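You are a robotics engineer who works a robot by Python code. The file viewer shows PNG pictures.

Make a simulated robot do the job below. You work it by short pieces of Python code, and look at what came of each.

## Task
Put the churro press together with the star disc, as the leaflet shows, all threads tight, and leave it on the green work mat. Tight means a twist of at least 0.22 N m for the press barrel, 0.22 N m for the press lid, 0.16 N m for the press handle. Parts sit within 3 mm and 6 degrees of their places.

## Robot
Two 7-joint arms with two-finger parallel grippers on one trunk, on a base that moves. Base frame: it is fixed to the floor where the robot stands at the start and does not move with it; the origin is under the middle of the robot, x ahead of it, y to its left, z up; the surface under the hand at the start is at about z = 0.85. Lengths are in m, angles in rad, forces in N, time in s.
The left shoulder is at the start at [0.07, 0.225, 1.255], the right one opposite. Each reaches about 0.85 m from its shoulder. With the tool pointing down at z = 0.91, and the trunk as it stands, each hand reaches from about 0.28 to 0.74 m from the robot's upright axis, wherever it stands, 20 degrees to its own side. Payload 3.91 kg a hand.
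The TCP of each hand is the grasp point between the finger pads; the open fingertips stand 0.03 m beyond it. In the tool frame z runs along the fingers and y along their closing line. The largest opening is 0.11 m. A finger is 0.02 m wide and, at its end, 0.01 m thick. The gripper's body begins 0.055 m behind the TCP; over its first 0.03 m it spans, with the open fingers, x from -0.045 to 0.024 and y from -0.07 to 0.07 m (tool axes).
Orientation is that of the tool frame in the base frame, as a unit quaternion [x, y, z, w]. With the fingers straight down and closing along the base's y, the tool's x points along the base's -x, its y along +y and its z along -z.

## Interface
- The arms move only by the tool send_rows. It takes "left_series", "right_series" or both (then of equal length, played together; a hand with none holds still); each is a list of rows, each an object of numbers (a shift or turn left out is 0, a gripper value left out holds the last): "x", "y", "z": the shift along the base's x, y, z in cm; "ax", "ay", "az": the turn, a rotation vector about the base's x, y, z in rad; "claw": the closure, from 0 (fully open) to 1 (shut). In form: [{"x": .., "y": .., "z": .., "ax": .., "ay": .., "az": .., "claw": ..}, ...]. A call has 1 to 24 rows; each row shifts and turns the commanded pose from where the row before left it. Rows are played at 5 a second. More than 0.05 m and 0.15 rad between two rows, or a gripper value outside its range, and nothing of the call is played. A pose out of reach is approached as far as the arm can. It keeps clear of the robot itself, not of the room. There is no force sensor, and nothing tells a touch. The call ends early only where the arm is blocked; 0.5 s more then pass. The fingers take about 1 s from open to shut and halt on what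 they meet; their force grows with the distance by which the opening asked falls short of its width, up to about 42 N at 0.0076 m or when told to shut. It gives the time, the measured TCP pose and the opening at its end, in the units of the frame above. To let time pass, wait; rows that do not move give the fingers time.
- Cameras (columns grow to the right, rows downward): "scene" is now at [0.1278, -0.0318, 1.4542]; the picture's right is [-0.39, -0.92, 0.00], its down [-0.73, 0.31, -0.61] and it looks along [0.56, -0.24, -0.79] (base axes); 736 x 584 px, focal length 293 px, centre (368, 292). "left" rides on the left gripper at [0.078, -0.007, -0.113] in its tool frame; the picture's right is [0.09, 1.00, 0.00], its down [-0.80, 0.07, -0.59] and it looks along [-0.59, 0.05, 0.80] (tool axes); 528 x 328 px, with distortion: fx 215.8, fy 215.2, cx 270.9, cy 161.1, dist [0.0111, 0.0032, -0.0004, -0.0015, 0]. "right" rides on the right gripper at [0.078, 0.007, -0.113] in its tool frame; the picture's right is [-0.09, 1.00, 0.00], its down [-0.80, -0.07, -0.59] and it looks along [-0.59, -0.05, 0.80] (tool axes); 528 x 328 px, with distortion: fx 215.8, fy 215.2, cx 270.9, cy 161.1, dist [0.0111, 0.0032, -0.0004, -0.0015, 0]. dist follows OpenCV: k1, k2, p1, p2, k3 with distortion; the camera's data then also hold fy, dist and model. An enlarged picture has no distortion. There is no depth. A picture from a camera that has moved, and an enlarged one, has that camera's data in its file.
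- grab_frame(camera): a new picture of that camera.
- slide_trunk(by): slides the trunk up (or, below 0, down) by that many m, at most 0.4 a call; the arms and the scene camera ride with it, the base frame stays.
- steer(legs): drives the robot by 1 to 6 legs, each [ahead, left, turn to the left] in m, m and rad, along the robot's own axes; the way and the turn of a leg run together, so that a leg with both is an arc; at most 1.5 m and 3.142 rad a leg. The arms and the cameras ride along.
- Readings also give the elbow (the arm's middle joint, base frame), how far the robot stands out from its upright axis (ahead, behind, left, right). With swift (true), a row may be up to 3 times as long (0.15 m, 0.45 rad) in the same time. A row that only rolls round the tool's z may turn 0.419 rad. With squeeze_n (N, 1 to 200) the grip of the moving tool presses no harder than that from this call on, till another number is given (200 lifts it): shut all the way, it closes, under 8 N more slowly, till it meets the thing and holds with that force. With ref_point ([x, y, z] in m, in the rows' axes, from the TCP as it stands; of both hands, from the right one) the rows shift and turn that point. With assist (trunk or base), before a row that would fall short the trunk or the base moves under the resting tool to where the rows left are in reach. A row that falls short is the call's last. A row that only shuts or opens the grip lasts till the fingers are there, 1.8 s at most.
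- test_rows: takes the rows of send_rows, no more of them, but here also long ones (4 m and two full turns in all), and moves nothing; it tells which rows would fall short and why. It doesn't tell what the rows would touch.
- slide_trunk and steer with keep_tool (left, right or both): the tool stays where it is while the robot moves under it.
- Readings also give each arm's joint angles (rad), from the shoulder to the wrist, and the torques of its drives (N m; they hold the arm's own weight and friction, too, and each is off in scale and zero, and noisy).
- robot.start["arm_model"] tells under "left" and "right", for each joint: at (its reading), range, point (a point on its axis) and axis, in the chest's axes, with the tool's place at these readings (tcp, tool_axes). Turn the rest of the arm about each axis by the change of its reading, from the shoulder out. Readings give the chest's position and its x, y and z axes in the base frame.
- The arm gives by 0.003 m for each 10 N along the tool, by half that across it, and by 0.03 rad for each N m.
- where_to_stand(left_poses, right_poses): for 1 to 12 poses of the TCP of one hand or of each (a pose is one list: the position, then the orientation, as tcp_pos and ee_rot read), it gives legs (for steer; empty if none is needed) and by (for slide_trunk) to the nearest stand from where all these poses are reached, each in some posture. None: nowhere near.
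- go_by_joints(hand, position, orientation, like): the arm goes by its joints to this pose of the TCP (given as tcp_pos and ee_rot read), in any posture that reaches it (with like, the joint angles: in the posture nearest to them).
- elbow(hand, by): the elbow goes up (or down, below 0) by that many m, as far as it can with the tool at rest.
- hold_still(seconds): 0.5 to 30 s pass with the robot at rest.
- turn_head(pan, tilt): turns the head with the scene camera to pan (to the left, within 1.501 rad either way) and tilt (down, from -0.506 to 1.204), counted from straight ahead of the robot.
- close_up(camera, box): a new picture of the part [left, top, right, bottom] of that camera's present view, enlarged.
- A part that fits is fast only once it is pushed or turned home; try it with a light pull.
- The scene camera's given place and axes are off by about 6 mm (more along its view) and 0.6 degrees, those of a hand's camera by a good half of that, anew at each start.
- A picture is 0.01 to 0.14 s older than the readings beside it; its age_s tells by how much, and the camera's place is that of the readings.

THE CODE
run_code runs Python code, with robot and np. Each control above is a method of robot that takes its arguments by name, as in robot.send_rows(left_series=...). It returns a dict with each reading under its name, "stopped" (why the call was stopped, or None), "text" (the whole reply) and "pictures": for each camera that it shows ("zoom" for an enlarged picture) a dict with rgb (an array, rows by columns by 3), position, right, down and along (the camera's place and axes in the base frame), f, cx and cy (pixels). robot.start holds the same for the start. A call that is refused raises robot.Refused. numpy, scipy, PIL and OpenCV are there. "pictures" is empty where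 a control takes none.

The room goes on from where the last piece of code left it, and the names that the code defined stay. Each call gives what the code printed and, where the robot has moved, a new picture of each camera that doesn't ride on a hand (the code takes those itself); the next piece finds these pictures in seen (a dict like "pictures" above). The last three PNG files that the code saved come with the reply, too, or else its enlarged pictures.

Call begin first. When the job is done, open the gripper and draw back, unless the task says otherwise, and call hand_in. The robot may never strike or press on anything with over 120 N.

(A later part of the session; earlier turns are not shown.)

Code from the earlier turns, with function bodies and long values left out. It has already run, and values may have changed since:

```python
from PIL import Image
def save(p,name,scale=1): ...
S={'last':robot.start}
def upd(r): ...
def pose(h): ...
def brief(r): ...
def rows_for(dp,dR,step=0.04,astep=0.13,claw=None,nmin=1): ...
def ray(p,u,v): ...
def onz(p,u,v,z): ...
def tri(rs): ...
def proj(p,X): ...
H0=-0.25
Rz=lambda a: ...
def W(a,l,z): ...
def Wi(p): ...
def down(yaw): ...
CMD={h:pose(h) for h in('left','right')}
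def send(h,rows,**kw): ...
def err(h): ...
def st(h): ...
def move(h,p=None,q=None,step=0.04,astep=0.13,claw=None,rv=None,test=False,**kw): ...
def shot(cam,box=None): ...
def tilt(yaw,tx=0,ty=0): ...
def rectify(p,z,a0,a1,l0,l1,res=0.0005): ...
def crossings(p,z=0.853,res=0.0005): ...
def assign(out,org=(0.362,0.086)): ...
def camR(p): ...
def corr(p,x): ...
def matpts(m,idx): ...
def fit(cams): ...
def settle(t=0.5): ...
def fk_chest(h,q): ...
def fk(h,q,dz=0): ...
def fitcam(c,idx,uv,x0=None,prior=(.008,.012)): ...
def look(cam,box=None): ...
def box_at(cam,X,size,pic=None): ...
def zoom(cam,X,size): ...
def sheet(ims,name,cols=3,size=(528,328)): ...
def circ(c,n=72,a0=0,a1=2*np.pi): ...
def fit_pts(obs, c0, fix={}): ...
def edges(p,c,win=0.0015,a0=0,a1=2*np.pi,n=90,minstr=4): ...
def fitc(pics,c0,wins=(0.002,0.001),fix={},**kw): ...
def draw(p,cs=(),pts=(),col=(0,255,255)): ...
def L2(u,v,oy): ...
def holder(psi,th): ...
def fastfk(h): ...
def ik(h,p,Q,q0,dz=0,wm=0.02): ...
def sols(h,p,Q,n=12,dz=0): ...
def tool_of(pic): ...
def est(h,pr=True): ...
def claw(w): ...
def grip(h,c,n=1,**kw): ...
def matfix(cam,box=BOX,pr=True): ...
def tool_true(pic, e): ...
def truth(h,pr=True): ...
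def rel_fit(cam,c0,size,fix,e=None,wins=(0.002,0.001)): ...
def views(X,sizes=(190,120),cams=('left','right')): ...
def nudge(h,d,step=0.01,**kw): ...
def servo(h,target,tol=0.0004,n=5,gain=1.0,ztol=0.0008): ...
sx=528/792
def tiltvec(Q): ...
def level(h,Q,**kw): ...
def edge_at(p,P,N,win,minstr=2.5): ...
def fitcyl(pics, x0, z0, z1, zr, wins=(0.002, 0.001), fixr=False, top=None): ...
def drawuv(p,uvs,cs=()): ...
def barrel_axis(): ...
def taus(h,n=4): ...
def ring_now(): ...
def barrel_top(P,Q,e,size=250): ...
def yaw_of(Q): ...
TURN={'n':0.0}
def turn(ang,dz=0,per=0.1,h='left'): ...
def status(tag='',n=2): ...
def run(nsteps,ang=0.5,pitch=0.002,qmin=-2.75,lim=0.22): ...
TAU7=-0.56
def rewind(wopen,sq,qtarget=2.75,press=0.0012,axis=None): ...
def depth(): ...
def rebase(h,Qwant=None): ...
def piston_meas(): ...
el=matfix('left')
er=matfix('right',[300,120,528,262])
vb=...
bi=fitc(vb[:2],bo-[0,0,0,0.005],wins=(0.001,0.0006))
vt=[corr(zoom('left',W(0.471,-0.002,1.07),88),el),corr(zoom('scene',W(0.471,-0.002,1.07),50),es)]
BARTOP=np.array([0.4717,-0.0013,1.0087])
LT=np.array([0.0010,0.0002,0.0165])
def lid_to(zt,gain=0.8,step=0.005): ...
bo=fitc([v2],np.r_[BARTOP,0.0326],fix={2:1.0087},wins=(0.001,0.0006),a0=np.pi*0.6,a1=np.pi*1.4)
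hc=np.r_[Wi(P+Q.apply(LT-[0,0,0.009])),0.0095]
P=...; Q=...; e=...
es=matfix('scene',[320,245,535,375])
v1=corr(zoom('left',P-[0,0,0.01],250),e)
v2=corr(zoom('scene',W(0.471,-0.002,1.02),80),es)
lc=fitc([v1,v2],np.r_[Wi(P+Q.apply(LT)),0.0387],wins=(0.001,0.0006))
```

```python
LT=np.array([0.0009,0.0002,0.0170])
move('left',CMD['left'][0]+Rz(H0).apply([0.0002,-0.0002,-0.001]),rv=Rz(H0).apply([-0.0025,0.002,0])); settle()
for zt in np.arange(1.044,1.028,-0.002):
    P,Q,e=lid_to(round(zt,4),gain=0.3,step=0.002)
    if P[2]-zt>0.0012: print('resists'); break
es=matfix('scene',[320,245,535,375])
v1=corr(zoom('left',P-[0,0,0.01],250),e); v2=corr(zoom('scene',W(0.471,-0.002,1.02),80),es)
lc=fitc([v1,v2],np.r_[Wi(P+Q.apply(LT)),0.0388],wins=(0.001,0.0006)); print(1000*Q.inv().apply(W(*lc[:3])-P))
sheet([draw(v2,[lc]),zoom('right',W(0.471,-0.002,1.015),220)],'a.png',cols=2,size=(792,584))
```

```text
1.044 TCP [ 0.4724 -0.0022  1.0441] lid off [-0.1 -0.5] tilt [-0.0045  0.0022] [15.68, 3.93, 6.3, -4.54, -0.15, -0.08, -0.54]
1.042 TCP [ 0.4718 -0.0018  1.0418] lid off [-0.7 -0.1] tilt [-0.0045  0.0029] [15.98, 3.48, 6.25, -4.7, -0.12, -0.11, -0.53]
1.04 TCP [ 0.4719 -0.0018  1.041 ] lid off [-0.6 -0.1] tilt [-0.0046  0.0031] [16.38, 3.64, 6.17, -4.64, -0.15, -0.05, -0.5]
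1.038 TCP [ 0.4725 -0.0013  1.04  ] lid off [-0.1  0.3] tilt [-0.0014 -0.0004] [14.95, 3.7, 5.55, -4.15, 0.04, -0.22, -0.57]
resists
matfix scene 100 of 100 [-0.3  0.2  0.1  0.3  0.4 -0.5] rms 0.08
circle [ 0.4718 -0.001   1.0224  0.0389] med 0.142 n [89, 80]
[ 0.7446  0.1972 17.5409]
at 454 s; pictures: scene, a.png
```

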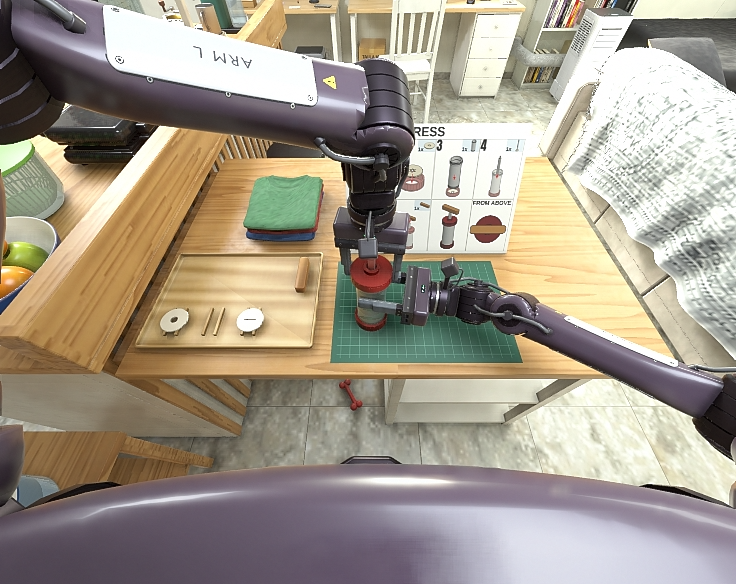

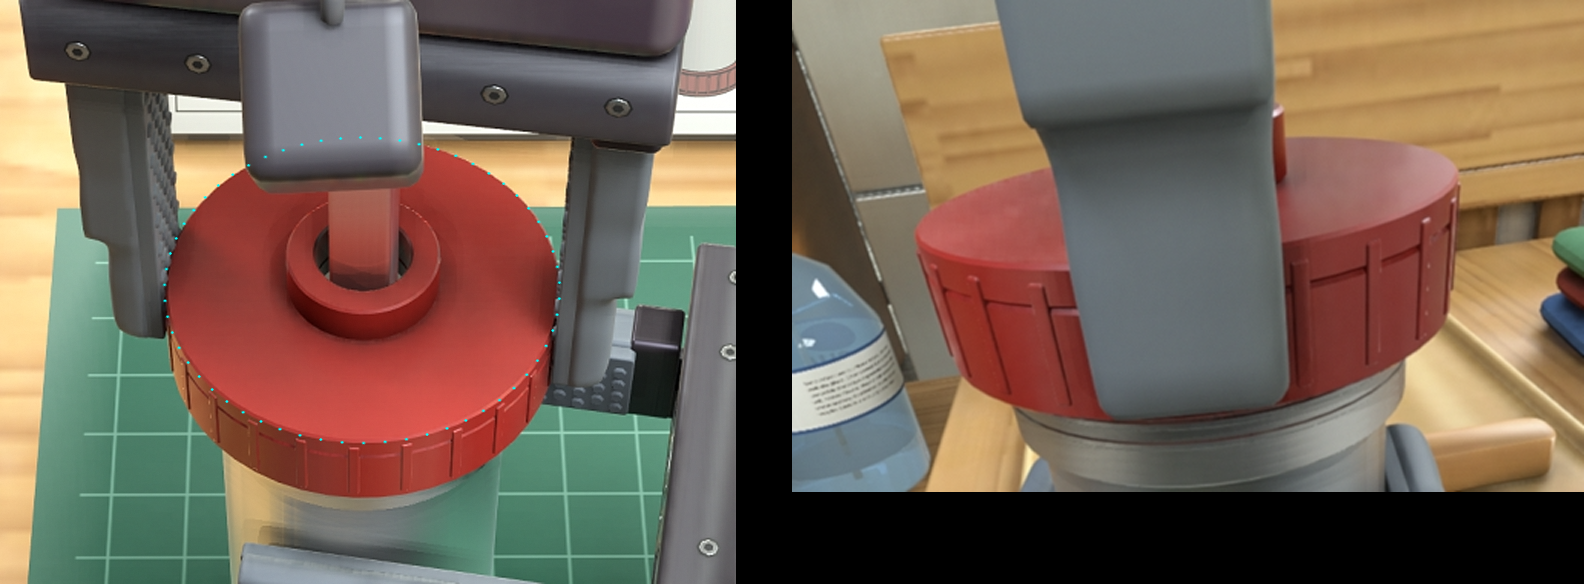

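```python
TURN['n']=0.0
def lid_h():
    P,Q,e=truth('left',False); v1=corr(zoom('left',P-[0,0,0.01],250),e); v2=corr(zoom('scene',W(0.471,-0.002,1.02),80),matfix('scene',[320,245,535,375],pr=False))
    lc=fitc([v1,v2],np.r_[Wi(P+Q.apply(LT)),0.0388],wins=(0.002,0.001,0.0006)); print('  lid in tool',1000*Q.inv().apply(W(*lc[:3])-P),'turned',TURN['n'])
    sheet([draw(v1,[lc]),draw(v2,[lc]),zoom('right',W(0.471,-0.002,1.005),220),zoom('scene',W(0.47,-0.02,0.97),160)],'a.png',cols=2,size=(792,492)); return lc
grip('left',1.0,squeeze_n=11); status('start')
res_=run(12,ang=0.5,pitch=0.003,qmin=-2.7,lim=0.2); lc=lid_h()
```

```text
start t 455.9 q7 2.89 P [ 0.473  -0.001   1.0403] d [ 1.2 -1.2  2.9] rot [-0.003 -0.006 -0.002] tau [15.05  3.16  5.44 -4.14 -0.08 -0.19 -0.48] w 0.0764 | R [ 0.73  0.15 -0.08]
0.5 t 458.3 q7 2.431 P [ 0.4732 -0.0023  1.0394] d [ 1.4 -2.5  2.2] rot [-0.003 -0.     0.001] tau [15.02  4.06  5.05 -4.64  0.08 -0.36 -0.57] w 0.0764 | R [ 0.7   0.53 -0.2 ]
1.0 t 460.6 q7 1.99 P [ 0.4726 -0.0022  1.0391] d [ 0.8 -2.4  2.2] rot [-0.003  0.003  0.004] tau [14.59  4.37  3.98 -5.33 -0.06 -0.57 -0.61] w 0.0764 | R [ 0.55  0.57 -0.18]
1.5 t 462.9 q7 1.546 P [ 0.4723 -0.0024  1.039 ] d [ 0.5 -2.6  2.3] rot [-0.004  0.008  0.003] tau [13.76  5.08  2.58 -5.5  -0.28 -0.8  -0.62] w 0.0764 | R [ 0.5   0.71 -0.24]
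2.0 t 465.2 q7 1.065 P [ 0.4706 -0.0029  1.0398] d [-1.2 -3.1  3.3] rot [-0.005  0.01   0.   ] tau [15.17  5.7   2.51 -6.49 -0.42 -1.23 -0.57] w 0.0764 | R [ 0.5   0.77 -0.21]
2.5 t 467.6 q7 0.555 P [ 0.4727 -0.0028  1.0383] d [ 0.9 -3.   2.1] rot [ 0.004  0.01  -0.   ] tau [14.74  5.11  3.62 -5.93  0.04 -0.8  -0.56] w 0.0764 | R [ 0.54  0.62 -0.21]
3.0 t 470.0 q7 0.077 P [ 0.4705 -0.0008  1.038 ] d [-1.3 -1.   2. ] rot [ 0.004  0.006 -0.001] tau [15.37  5.64  3.01 -6.24 -0.48 -0.69 -0.58] w 0.0764 | R [ 0.6   0.57 -0.12]
3.5 t 472.3 q7 -0.442 P [ 0.4723 -0.0008  1.0368] d [ 0.5 -1.   1.1] rot [ 0.009  0.005 -0.002] tau [15.55  5.06  3.68 -6.52 -0.06 -0.77 -0.56] w 0.0764 | R [ 0.32  0.74 -0.18]
4.0 t 474.6 q7 -0.932 P [ 0.4725 -0.0023  1.0387] d [ 0.7 -2.5  3.2] rot [ 0.012  0.005 -0.001] tau [15.4   5.66  3.65 -6.29  0.04 -0.76 -0.57] w 0.0764 | R [ 0.34  0.84 -0.2 ]
4.5 t 476.8 q7 -1.431 P [ 0.4723 -0.0012  1.0379] d [ 0.5 -1.4  2.7] rot [ 0.01  -0.     0.007] tau [15.1   4.62  4.4  -5.8   0.08 -0.32 -0.53] w 0.0764 | R [ 0.4   0.62 -0.13]
5.0 t 479.1 q7 -1.922 P [ 0.4726 -0.0021  1.0378] d [ 0.8 -2.4  2.7] rot [ 0.005 -0.004  0.003] tau [15.8   5.3   4.32 -6.4  -0.02 -0.16 -0.56] w 0.0764 | R [ 0.39  0.53 -0.12]
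5.5 t 481.5 q7 -2.398 P [ 0.4726 -0.0022  1.0377] d [ 0.8 -2.4  2.9] rot [ 0.003 -0.009  0.006] tau [15.98  5.81  4.26 -6.26  0.02 -0.33 -0.55] w 0.0764 | R [ 0.37  0.54 -0.12]
wrist end
circle [ 0.4715 -0.0022  1.0208  0.0388] med 0.09 n [86, 64]
  lid in tool [ 1.23    0.2411 16.4629] turned 5.5
at 481 s; pictures: scene, a.png
```

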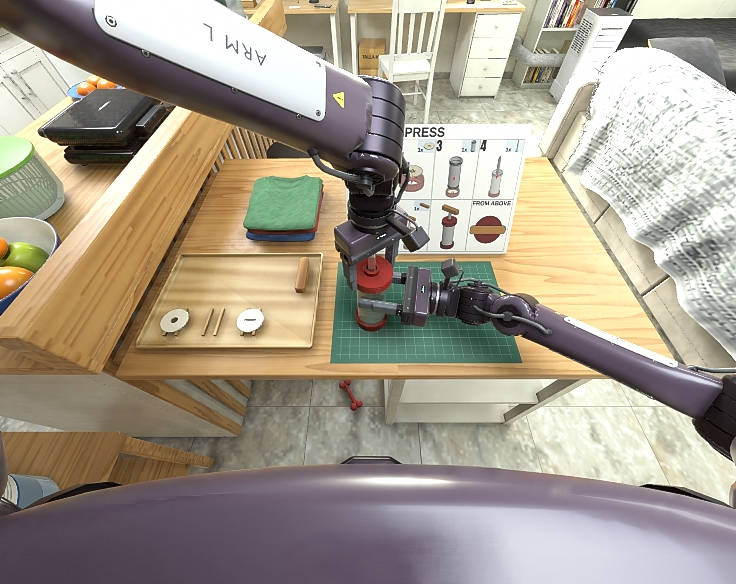

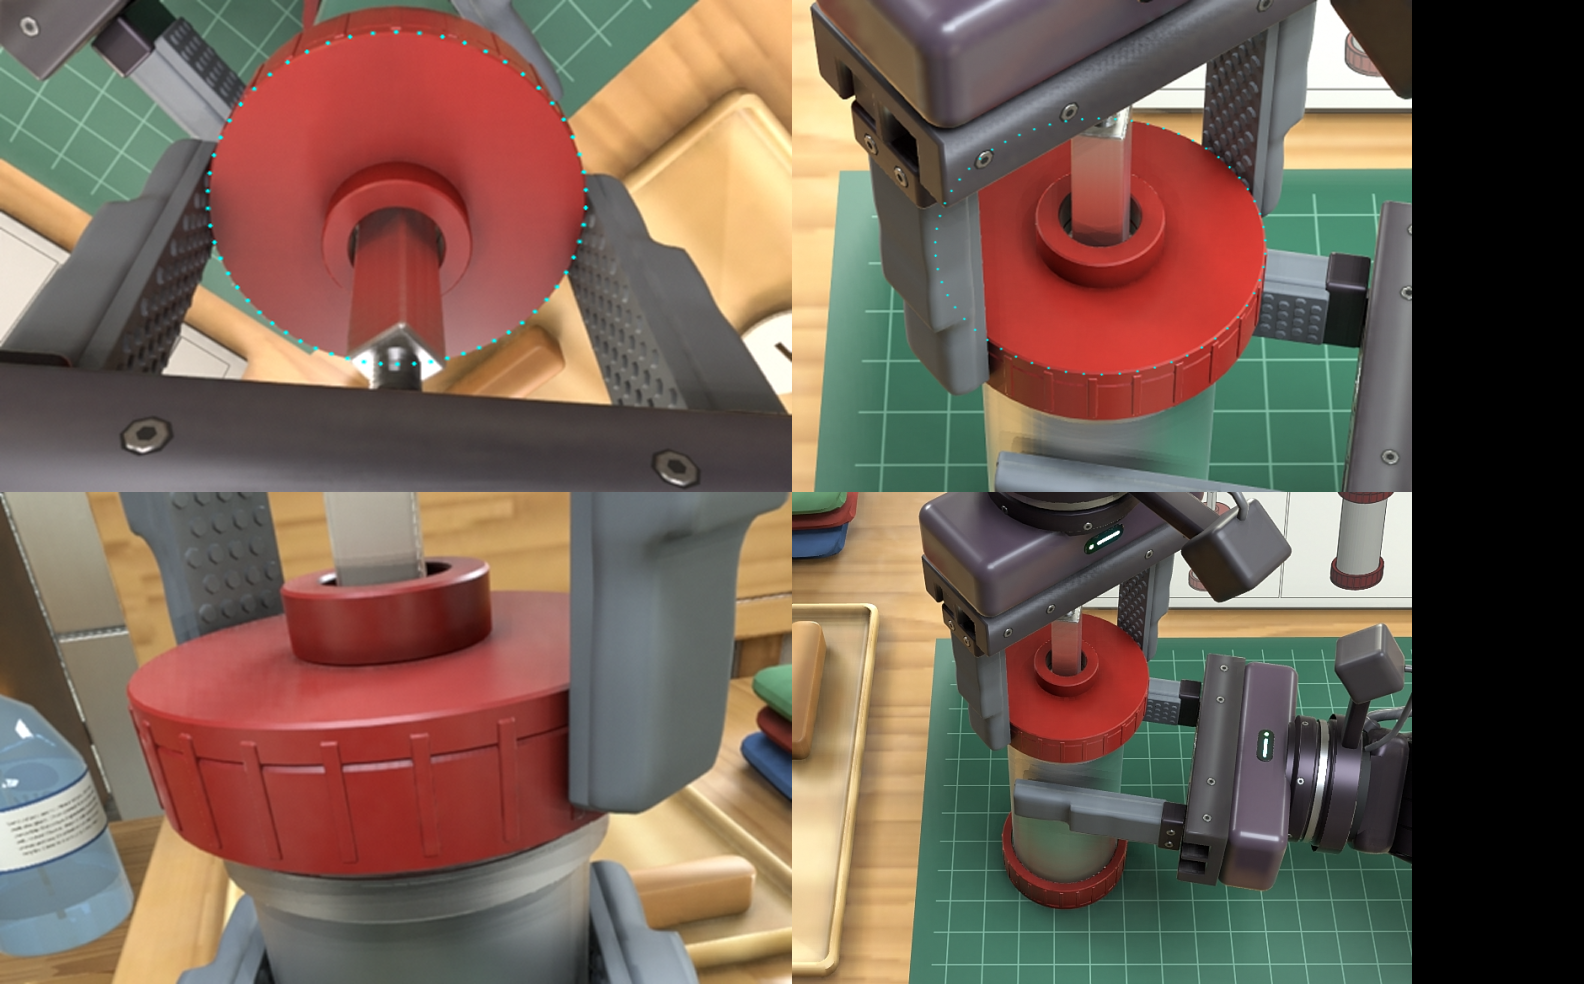

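```python
LC={'c':lc}
def lid_axis():
    P,Q,e=truth('left',False); v1=corr(zoom('left',P-[0,0,0.01],250),e)
    c=fitc([v1],LC['c'],fix={3:0.0388},wins=(0.002,0.001,0.0006)); LC['c']=c; print('  TCP above lid',round(1000*(P[2]-c[2]),1)); return c
rewind(0.092,11,press=0.0008,axis=lid_axis); nudge('left',[0,0,-0.0007])
res_=run(12,ang=0.5,pitch=0.003,qmin=-2.6,lim=0.2); LT=np.array([0,0.0002,0.017]); LC['c']=lid_h()
```

```text
circle [ 0.4716 -0.0015  1.0206  0.0388] med 0.119 n [87]
  TCP above lid 17.7
  recentre mm [-1.7  0.2]
regrip t 495.4 q7 2.761 P [ 0.4716 -0.002   1.0381] d [ 1.5 -2.4  3.3] rot [ 0.001 -0.004 -0.004] tau [15.82  3.5   6.1  -4.22 -0.08 -0.24 -0.56] w 0.0776 | R [ 0.5   0.5  -0.08]
6.0 t 498.1 q7 2.299 P [ 0.4706 -0.0001  1.038 ] d [ 0.5 -0.5  4.1] rot [-0.001 -0.006  0.003] tau [14.7   2.95  5.3  -3.88 -0.08 -0.16 -0.54] w 0.0776 | R [ 0.5   0.51 -0.08]
6.5 t 500.6 q7 1.841 P [ 0.4716 -0.0016  1.0373] d [ 1.5 -2.   3.7] rot [-0.003 -0.003 -0.001] tau [14.34  3.62  5.66 -3.87  0.32  0.1  -0.59] w 0.0776 | R [ 0.52  0.47 -0.06]
7.0 t 502.9 q7 1.396 P [ 0.471  -0.001   1.0368] d [ 0.9 -1.5  3.4] rot [-0.    -0.003  0.003] tau [14.53  3.78  5.72 -4.08  0.31  0.24 -0.6 ] w 0.0776 | R [ 0.52  0.29 -0.02]
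7.5 t 505.1 q7 0.955 P [ 0.4721 -0.0012  1.0369] d [ 2.  -1.7  3.8] rot [-0.001 -0.     0.006] tau [14.18  3.73  5.36 -4.62  0.3   0.21 -0.61] w 0.0776 | R [ 0.57  0.32 -0.04]
8.0 t 507.5 q7 0.482 P [ 0.4718 -0.0033  1.0368] d [ 1.6 -3.7  3.8] rot [-0.     0.004  0.   ] tau [14.3   4.38  4.48 -4.77  0.02  0.14 -0.55] w 0.0776 | R [ 0.64  0.24 -0.05]
8.5 t 509.7 q7 -0.007 P [ 0.4718 -0.0023  1.0371] d [ 1.7 -2.7  4.4] rot [0.003 0.002 0.002] tau [13.96  4.24  4.88 -4.18  0.11  0.47 -0.55] w 0.0776 | R [ 0.71  0.18 -0.  ]
9.0 t 512.1 q7 -0.515 P [ 0.4703 -0.0006  1.0368] d [ 0.2 -1.   4.4] rot [ 0.002 -0.001  0.   ] tau [14.3   4.84  3.76 -3.96 -0.46  0.58 -0.63] w 0.0776 | R [0.84 0.16 0.03]
9.5 t 514.4 q7 -1.009 P [ 0.4722 -0.0019  1.0358] d [ 2.1 -2.3  3.6] rot [ 0.002  0.001 -0.005] tau [15.74  5.58  3.4  -5.65 -0.67  0.01 -0.55] w 0.0776 | R [ 0.79  0.34 -0.06]
10.0 t 516.7 q7 -1.513 P [ 0.471  -0.0015  1.0358] d [ 0.8 -1.9  3.8] rot [ 0.005 -0.     0.001] tau [16.16  4.88  4.42 -6.22 -0.16 -0.14 -0.5 ] w 0.0776 | R [ 0.68  0.34 -0.08]
10.5 t 519.0 q7 -2.002 P [ 0.4708 -0.0022  1.0362] d [ 0.7 -2.6  4.5] rot [ 0.003 -0.002  0.003] tau [16.11  6.43  3.58 -5.89 -0.62 -0.17 -0.51] w 0.0776 | R [ 0.68  0.32 -0.1 ]
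11.0 t 521.3 q7 -2.484 P [ 0.4714 -0.0025  1.0352] d [ 1.3 -2.9  3.7] rot [ 0.001 -0.004 -0.003] tau [17.44  6.25  3.72 -7.56 -0.4  -0.52 -0.53] w 0.0776 | R [ 0.52  0.52 -0.18]
wrist end
circle [ 0.4715 -0.0012  1.0181  0.0387] med 0.135 n [89, 62]
  lid in tool [-0.3654  0.1946 17.9951] turned 11.0
at 521 s; pictures: scene, a.png
```

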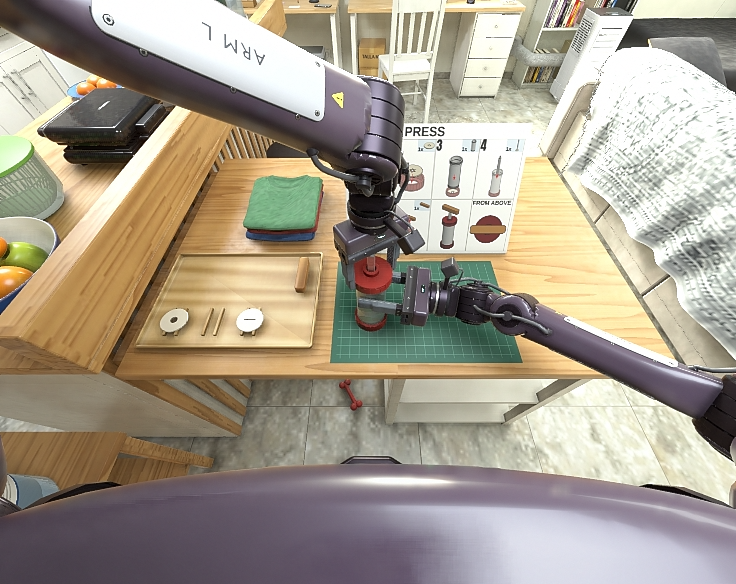

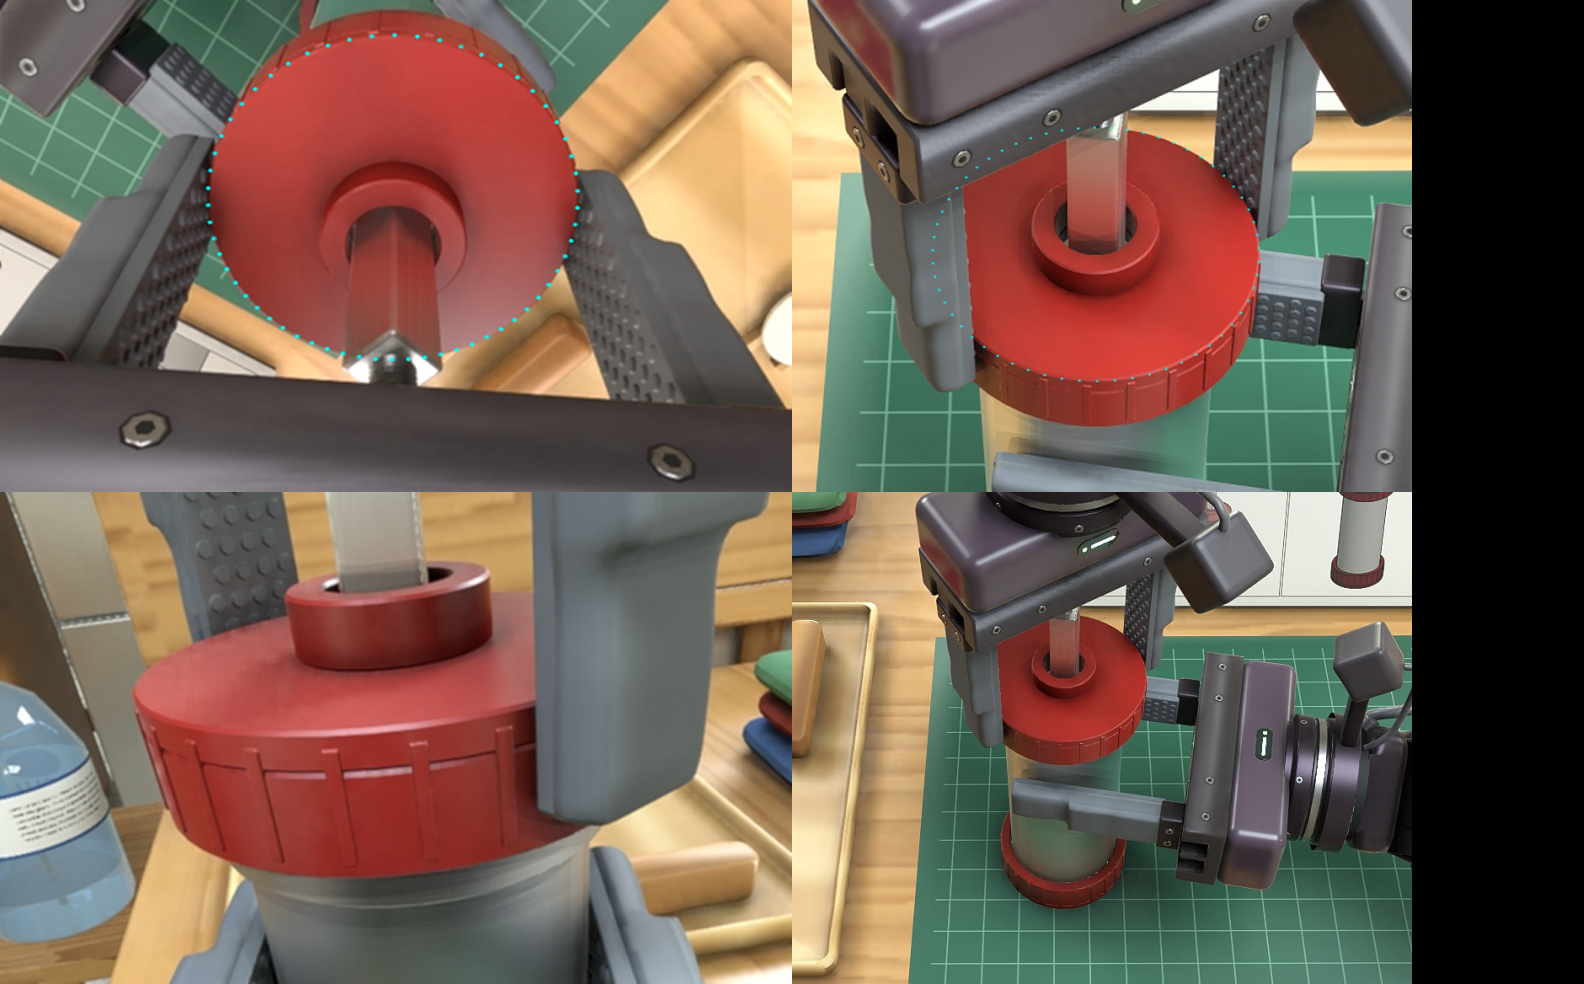

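```python
rewind(0.092,11,press=0.0005,axis=lid_axis); nudge('left',[0,0,-0.0007])
res_=run(12,ang=0.5,pitch=0.003,qmin=-2.6,lim=0.16); LC['c']=lid_h()
if res_=='end':
    rewind(0.092,11,press=0.0005,axis=lid_axis); nudge('left',[0,0,-0.0005])
    res_=run(15,ang=0.3,pitch=0.003,qmin=-2.6,lim=0.16); LC['c']=lid_h()
```

```text
circle [ 0.4711 -0.0009  1.0181  0.0388] med 0.224 n [88]
  TCP above lid 18.4
  recentre mm [-0.2  0.6]
regrip t 534.9 q7 2.501 P [ 0.4696 -0.0005  1.037 ] d [-0.3 -1.5  5.5] rot [-0.     0.001  0.001] tau [16.26  3.52  6.14 -3.86 -0.3  -0.18 -0.53] w 0.0765 | R [ 0.66  0.35 -0.1 ]
11.5 t 537.8 q7 2.039 P [ 0.4707 -0.0014  1.0361] d [ 0.8 -2.4  5.5] rot [-0.005  0.     0.001] tau [15.01  3.08  5.94 -2.86 -0.21  0.44 -0.6 ] w 0.0765 | R [ 0.69  0.22 -0.03]
12.0 t 540.2 q7 1.585 P [ 0.4711 -0.0008  1.0361] d [ 1.2 -1.9  5.8] rot [-0.001  0.003  0.007] tau [16.26  3.63  6.42 -3.86 -0.22  0.44 -0.57] w 0.0765 | R [ 0.72  0.22 -0.03]
12.5 t 542.5 q7 1.127 P [ 0.4706 -0.0016  1.0355] d [ 0.7 -2.7  5.4] rot [-0.002  0.006  0.004] tau [16.55  4.29  5.74 -5.51 -0.18 -0.08 -0.52] w 0.0765 | R [ 0.66  0.26 -0.08]
13.0 t 544.7 q7 0.682 P [ 0.4708 -0.0014  1.0347] d [ 0.9 -2.4  4.9] rot [ 0.     0.002 -0.002] tau [15.56  4.76  5.39 -4.47 -0.1   0.47 -0.56] w 0.0765 | R [0.74 0.08 0.02]
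13.5 t 547.0 q7 0.216 P [ 0.4709 -0.0007  1.0359] d [ 1.  -1.8  6.4] rot [ 0.001  0.002 -0.001] tau [15.26  5.29  4.12 -4.64 -0.48  0.5  -0.6 ] w 0.0765 | R [0.88 0.02 0.  ]
14.0 t 549.4 q7 -0.276 P [ 0.4703 -0.0004  1.0347] d [ 0.4 -1.4  5.3] rot [ 0.004  0.002 -0.004] tau [15.42  5.38  4.04 -4.52 -0.52  0.48 -0.6 ] w 0.0765 | R [ 0.88  0.06 -0.  ]
14.5 t 551.7 q7 -0.778 P [ 0.4715 -0.0006  1.0348] d [ 1.6 -1.6  5.7] rot [0.005 0.002 0.001] tau [15.85  5.66  3.43 -5.4  -0.84  0.05 -0.58] w 0.0765 | R [ 0.87  0.26 -0.08]
15.0 t 554.0 q7 -1.272 P [ 0.4721 -0.0034  1.0347] d [ 2.2 -4.4  5.8] rot [0.004 0.    0.003] tau [17.14  5.96  4.51 -6.64 -0.42 -0.08 -0.56] w 0.0765 | R [ 0.72  0.21 -0.1 ]
15.5 t 556.9 q7 -1.773 P [ 0.472  -0.0017  1.0342] d [ 2.1 -2.7  5.6] rot [ 0.006 -0.006  0.003] tau [18.54  6.11  5.7  -7.06 -0.29  0.08 -0.51] w 0.0765 | R [ 0.6  -0.02 -0.08]
16.0 t 559.4 q7 -2.265 P [ 0.471  -0.0011  1.0345] d [ 1.  -2.1  6.1] rot [ 0.003 -0.004  0.003] tau [18.21  7.12  4.73 -6.98 -0.54 -0.12 -0.54] w 0.0764 | R [ 0.67  0.32 -0.12]
wrist end
circle [ 0.4713 -0.0007  1.0157  0.0388] med 0.111 n [88, 71]
  lid in tool [-0.1157  0.2124 19.1706] turned 16.0
circle [ 0.4711 -0.0007  1.0157  0.0388] med 0.172 n [88]
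  TCP above lid 20.6
  recentre mm [-0.2 -0.3]
regrip t 572.4 q7 2.519 P [ 0.4712 -0.0017  1.0361] d [ 1.3 -2.7  7.7] rot [-0.005 -0.001 -0.002] tau [15.43  3.28  5.76 -2.72 -0.47  0.4  -0.5 ] w 0.0772 | R [ 0.78  0.2  -0.06]
16.3 t 574.8 q7 2.241 P [ 0.4715 -0.0021  1.0359] d [ 1.5 -3.1  8.1] rot [-0.004  0.    -0.002] tau [14.92  2.88  5.83 -2.99 -0.28  0.5  -0.54] w 0.0772 | R [ 0.78  0.15 -0.04]
16.6 t 576.7 q7 1.969 P [ 0.4708 -0.0016  1.0354] d [ 0.9 -2.6  7.8] rot [0.001 0.002 0.003] tau [15.55  3.15  5.49 -4.27 -0.2  -0.04 -0.53] w 0.0771 | R [ 0.67  0.29 -0.08]
16.9 t 578.6 q7 1.682 P [ 0.4714 -0.0004  1.0367] d [ 1.5 -1.4  9.2] rot [-0.006  0.003 -0.002] tau [15.52  5.12  4.34 -4.12 -0.82 -0.16 -0.52] w 0.0771 | R [ 0.74  0.3  -0.1 ]
17.2 t 580.5 q7 1.415 P [ 0.472  -0.001   1.0355] d [ 2.  -2.   8.2] rot [-0.006  0.005  0.   ] tau [15.12  4.06  4.85 -5.06 -0.3  -0.19 -0.56] w 0.0771 | R [ 0.72  0.41 -0.13]
17.5 t 582.4 q7 1.145 P [ 0.472  -0.0004  1.0357] d [ 2.  -1.4  8.6] rot [-0.006  0.005  0.002] tau [14.68  4.    4.85 -3.54 -0.52  0.36 -0.58] w 0.0771 | R [ 0.8   0.22 -0.04]
17.8 t 584.2 q7 0.883 P [ 0.4701 -0.0015  1.0351] d [ 0.2 -2.5  8.1] rot [-0.002  0.005  0.003] tau [14.39  3.85  4.69 -3.95 -0.26  0.46 -0.56] w 0.0771 | R [ 0.79  0.14 -0.02]
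18.1 t 586.1 q7 0.613 P [ 0.4714 -0.001   1.0348] d [ 1.5 -2.1  7.9] rot [0.001 0.002 0.002] tau [14.84  4.74  4.72 -4.33 -0.44  0.52 -0.6 ] w 0.0771 | R [0.82 0.04 0.  ]
18.4 t 588.0 q7 0.354 P [ 0.4715 -0.003   1.0358] d [ 1.5 -4.1  9.1] rot [0.006 0.005 0.005] tau [15.81  4.57  5.18 -5.8   0.29 -0.01 -0.55] w 0.0771 | R [ 0.7   0.08 -0.12]
18.7 t 590.0 q7 0.047 P [ 0.4719 -0.0018  1.035 ] d [ 2.  -2.8  8.4] rot [0.003 0.006 0.008] tau [14.76  5.35  3.84 -4.78 -0.18 -0.1  -0.77] w 0.0771 | R [ 0.54  0.6  -0.12]
torque up
circle [ 0.4713 -0.0016  1.0142  0.039 ] med 0.147 n [90, 71]
  lid in tool [-0.5944  0.4889 21.0254] turned 18.700000000000006
at 590 s; pictures: scene, a.png
```

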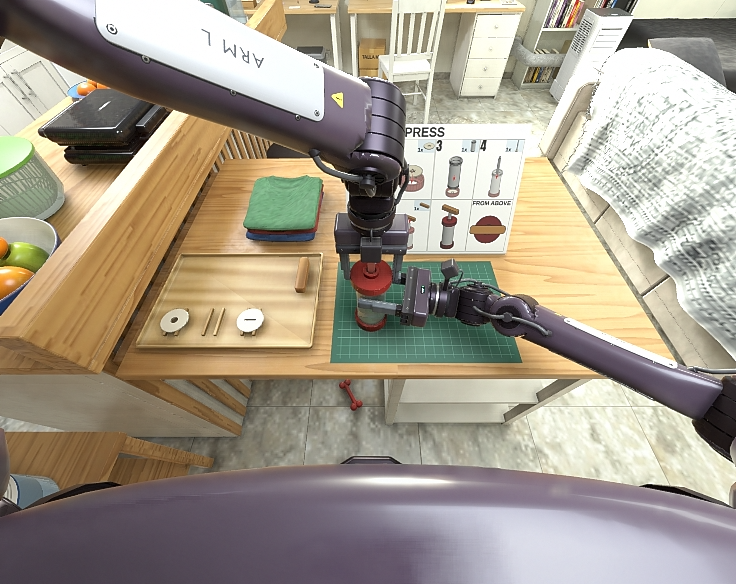

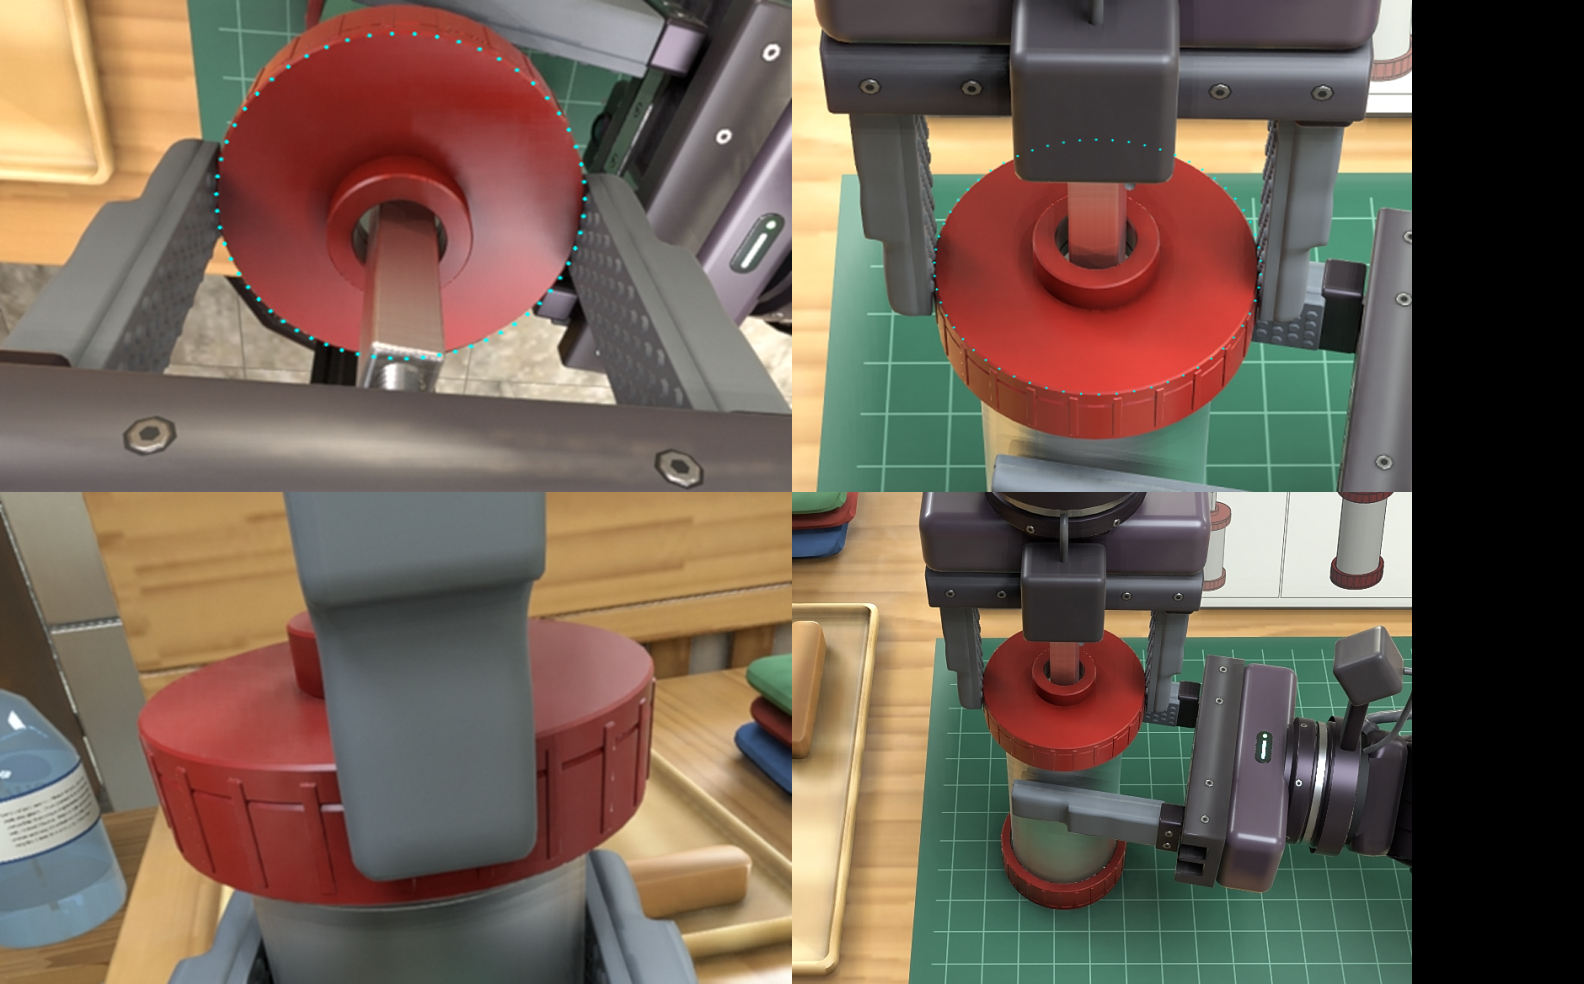

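```python
grip('left',1.0,squeeze_n=16); status('16N',n=3)
for i in range(10):
    turn(0.05,per=0.025); TURN['n']+=0.05; P,Q,T=status(round(TURN['n'],2),n=4)
    if T[6]-TAU7<-0.47: break
LT=np.array([-0.0005,0.0004,0.021]); LC['c']=lid_h()
```

```text
16N t 592.2 q7 0.044 P [ 0.4716 -0.0029  1.034 ] d [ 1.7 -3.9  7.4] rot [0.003 0.005 0.006] tau [14.71  4.73  4.1  -5.18 -0.09 -0.12 -0.72] w 0.077 | R [ 0.63  0.23 -0.1 ]
18.75 t 595.0 q7 0.002 P [ 0.4724 -0.0024  1.0348] d [ 2.4 -3.4  8.2] rot [0.004 0.008 0.012] tau [16.3   5.62  4.01 -6.3  -0.18 -0.6  -0.86] w 0.077 | R [ 0.49  0.56 -0.2 ]
18.8 t 597.6 q7 -0.045 P [ 0.4718 -0.001   1.0346] d [ 1.9 -2.   8. ] rot [0.003 0.008 0.008] tau [15.1   5.18  3.18 -5.62 -0.51 -0.33 -0.93] w 0.077 | R [ 0.36  0.61 -0.12]
18.85 t 600.5 q7 -0.113 P [ 0.4706 -0.0002  1.0343] d [ 0.7 -1.3  7.7] rot [0.002 0.004 0.011] tau [15.14  5.1   3.38 -4.55 -0.6   0.09 -0.91] w 0.077 | R [ 0.5   0.45 -0.05]
18.9 t 603.2 q7 -0.155 P [ 0.4725 -0.0012  1.0345] d [ 2.6 -2.2  7.9] rot [0.005 0.003 0.016] tau [16.02  4.5   4.82 -5.48  0.01 -0.12 -1.2 ] w 0.077 | R [ 0.52  0.51 -0.1 ]
circle [ 0.4717 -0.0011  1.0136  0.039 ] med 0.135 n [90, 76]
  lid in tool [-0.1759  0.2166 21.5119] turned 18.90000000000001
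at 603 s; pictures: scene, a.png
```

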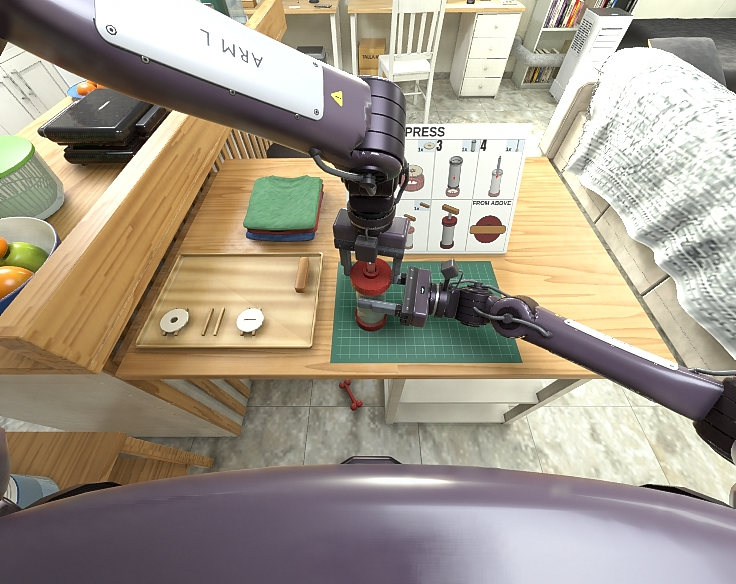

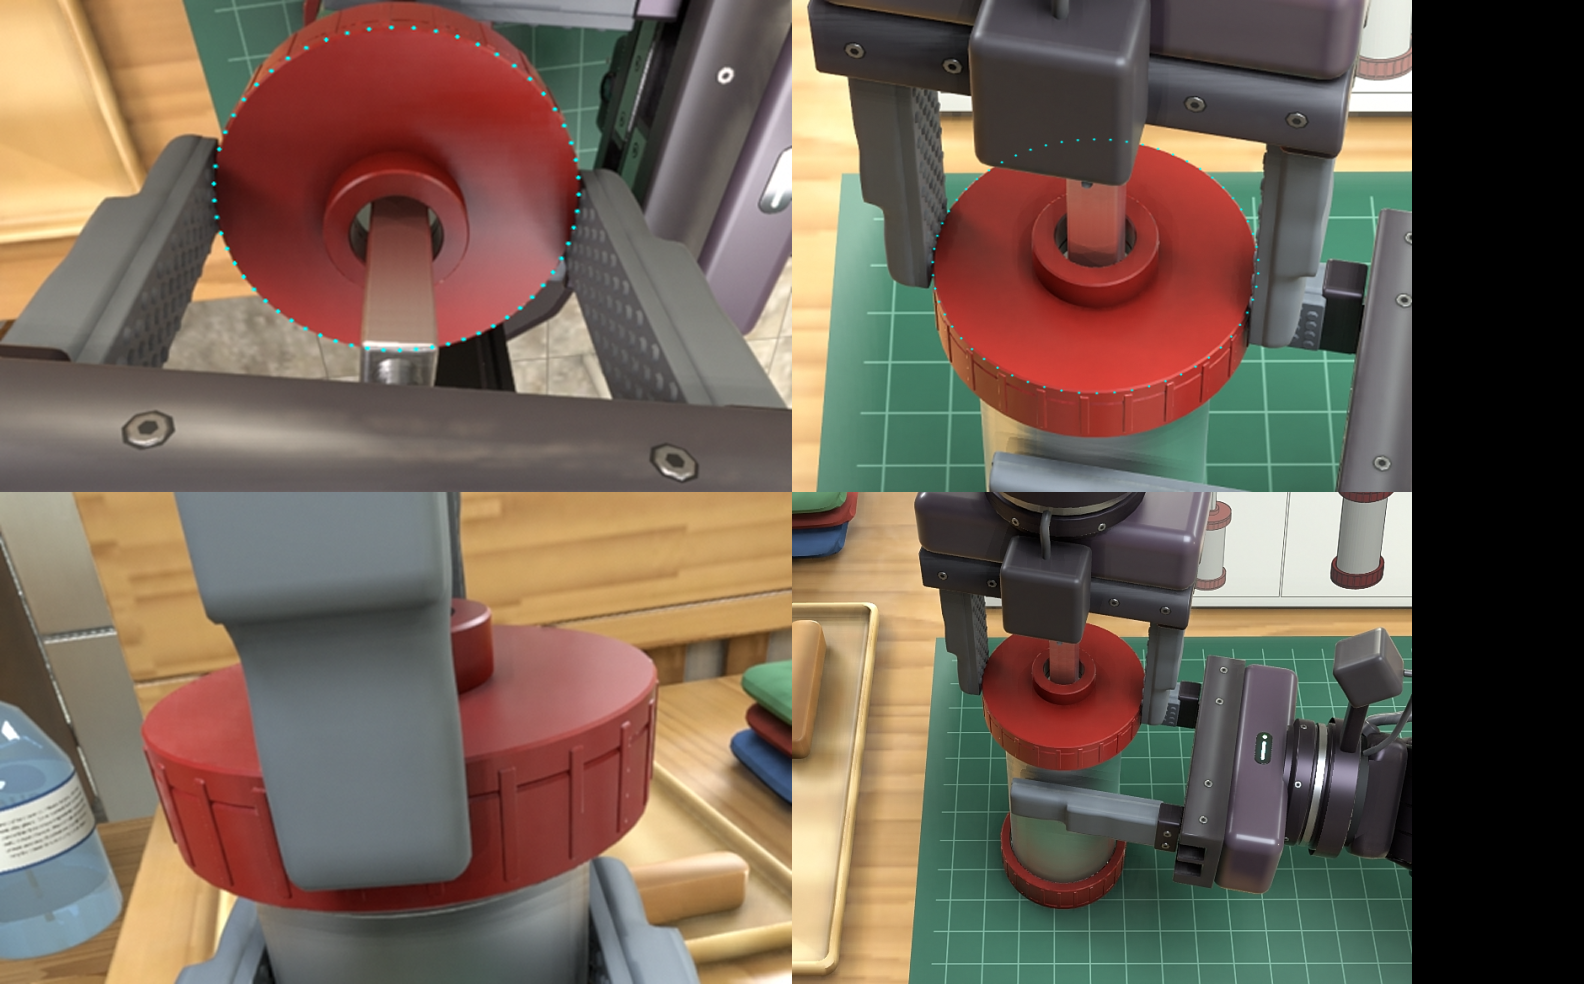

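```python
grip('left',claw(0.092)); status('open'); rebase('left')
nudge('left',[0,0,0.09],step=0.02); move('left',W(0.50,0.12,1.13),down(-1.7)); grip('left',claw(0.05)); move('left',W(0.59,0.167,1.0),down(0.0)); move('left',W(0.595,0.167,0.94),step=0.02); settle(); P,Q=est('left'); st('left')
hz=zoom('left',W(0.595,0.167,0.87),200); es=matfix('scene',[320,245,535,375]); hs=corr(zoom('scene',W(0.595,0.167,0.87),60),es)
Image.fromarray(rectify(hz,0.873,0.53,0.66,0.12,0.21,0.0002)).save('b.png')
sheet([hz,hs],'a.png',cols=2,size=(792,584))
```

```text
open t 605.0 q7 -0.171 P [0.4713 0.0005 1.0352] d [ 1.4 -0.6  8.6] rot [ 0.008  0.009 -0.   ] tau [15.13  4.85  4.53 -5.46 -0.12 -0.1  -0.55] w 0.092 | R [ 0.69  0.18 -0.1 ]
left cam-tcp W [0.5958 0.1655 0.9409] minus cmd mm [ 0.8 -1.5  0.9] read minus cmd [-0.5 -2.   0.2] rot [ 0.0083  0.0015 -0.0005] w 0.0509
left t 617.0 W [0.5945 0.165  0.9402] err mm [-1.  -1.8  0.2] rot [ 0.008  0.003 -0.003] w 0.0509 
   q [1.773, 0.347, -2.128, 1.176, -1.19, 0.354, 2.421] tau [20.02, 1.98, 5.46, -3.54, -0.15, -0.11, -0.56] elb [0.354 0.309 1.294]
matfix scene 101 of 102 [-0.1  0.2  0.   0.4  0.1 -0.3] rms 0.09
at 617 s; pictures: scene, b.png, a.png
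```

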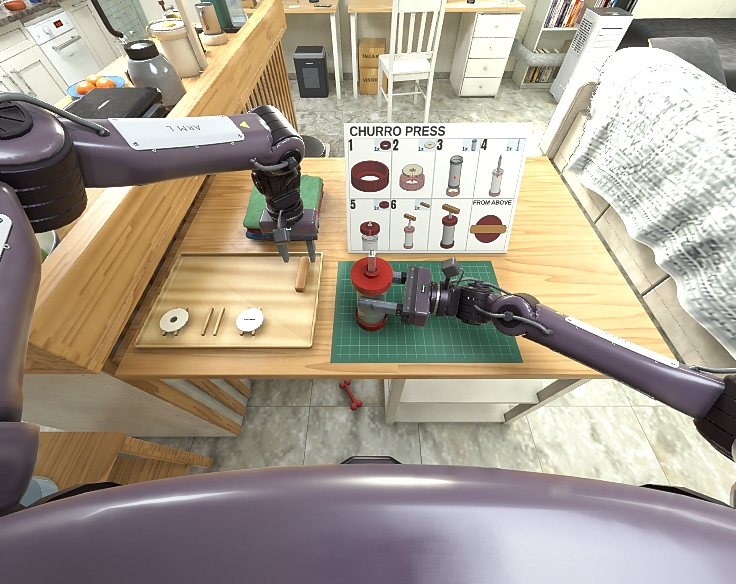

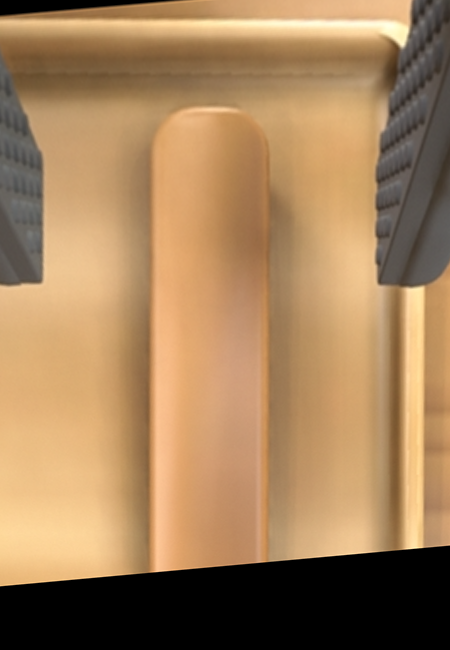

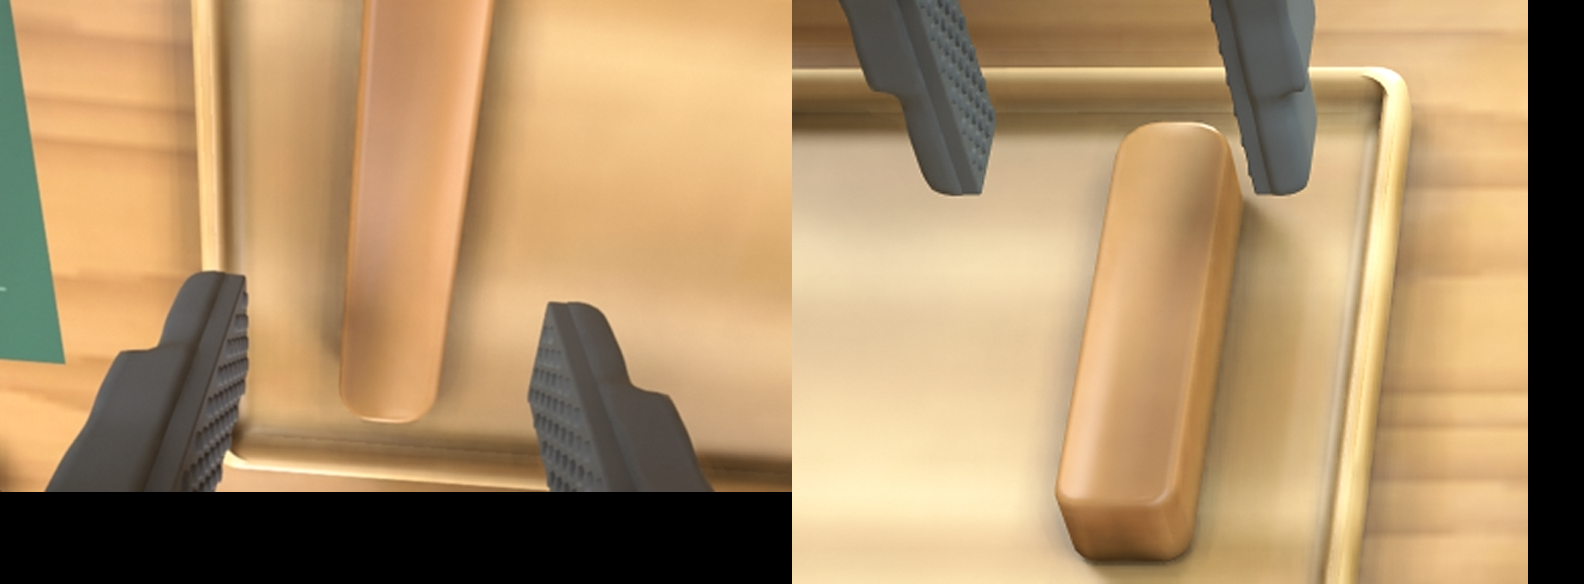

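```python
X,e=tri([ray(hz,388*sx,421*sx),ray(hs,1178-792,122)]); print('far top',Wi(X),e); zt=X[2]
print('near top',Wi(onz(hs,1115-792,502,zt)),'near bottom',Wi(onz(hs,1133-792,560,0.855)))
level('left',Q); move('left',CMD['left'][0]+Rz(H0).apply([-0.02,0.002,0.01])); settle(); P,Q=est('left')
hz2=look('left',[130,0,410,174])
ims=[rectify(v,z_,0.53,0.66,0.145,0.19,0.0002) for z_ in(0.875,0.877) for v in (hz,hz2,hs)]
im=np.hstack(ims).copy()
for a_ in np.arange(0.54,0.66,0.01): 
    y=int(round((0.66-a_)/0.0002)); im[y,::4]=(0,0,255)
Image.fromarray(im).save('b.png'); save(hz2,'a.png',2)
```

```text
far top [0.6397 0.1688 0.8717] [np.float64(0.0003453302456910454), np.float64(0.0003453302456910489)]
near top [0.5418 0.1687 0.8717] near bottom [0.5398 0.1682 0.855 ]
  level by [-0.0083 -0.0014  0.    ]
left cam-tcp W [0.5752 0.1674 0.9513] minus cmd mm [ 0.2 -1.6  1.3] read minus cmd [ 0.6 -0.9 -0.1] rot [ 0.0064  0.0052 -0.0019] w 0.0509
at 619 s; pictures: scene, b.png, a.png
```

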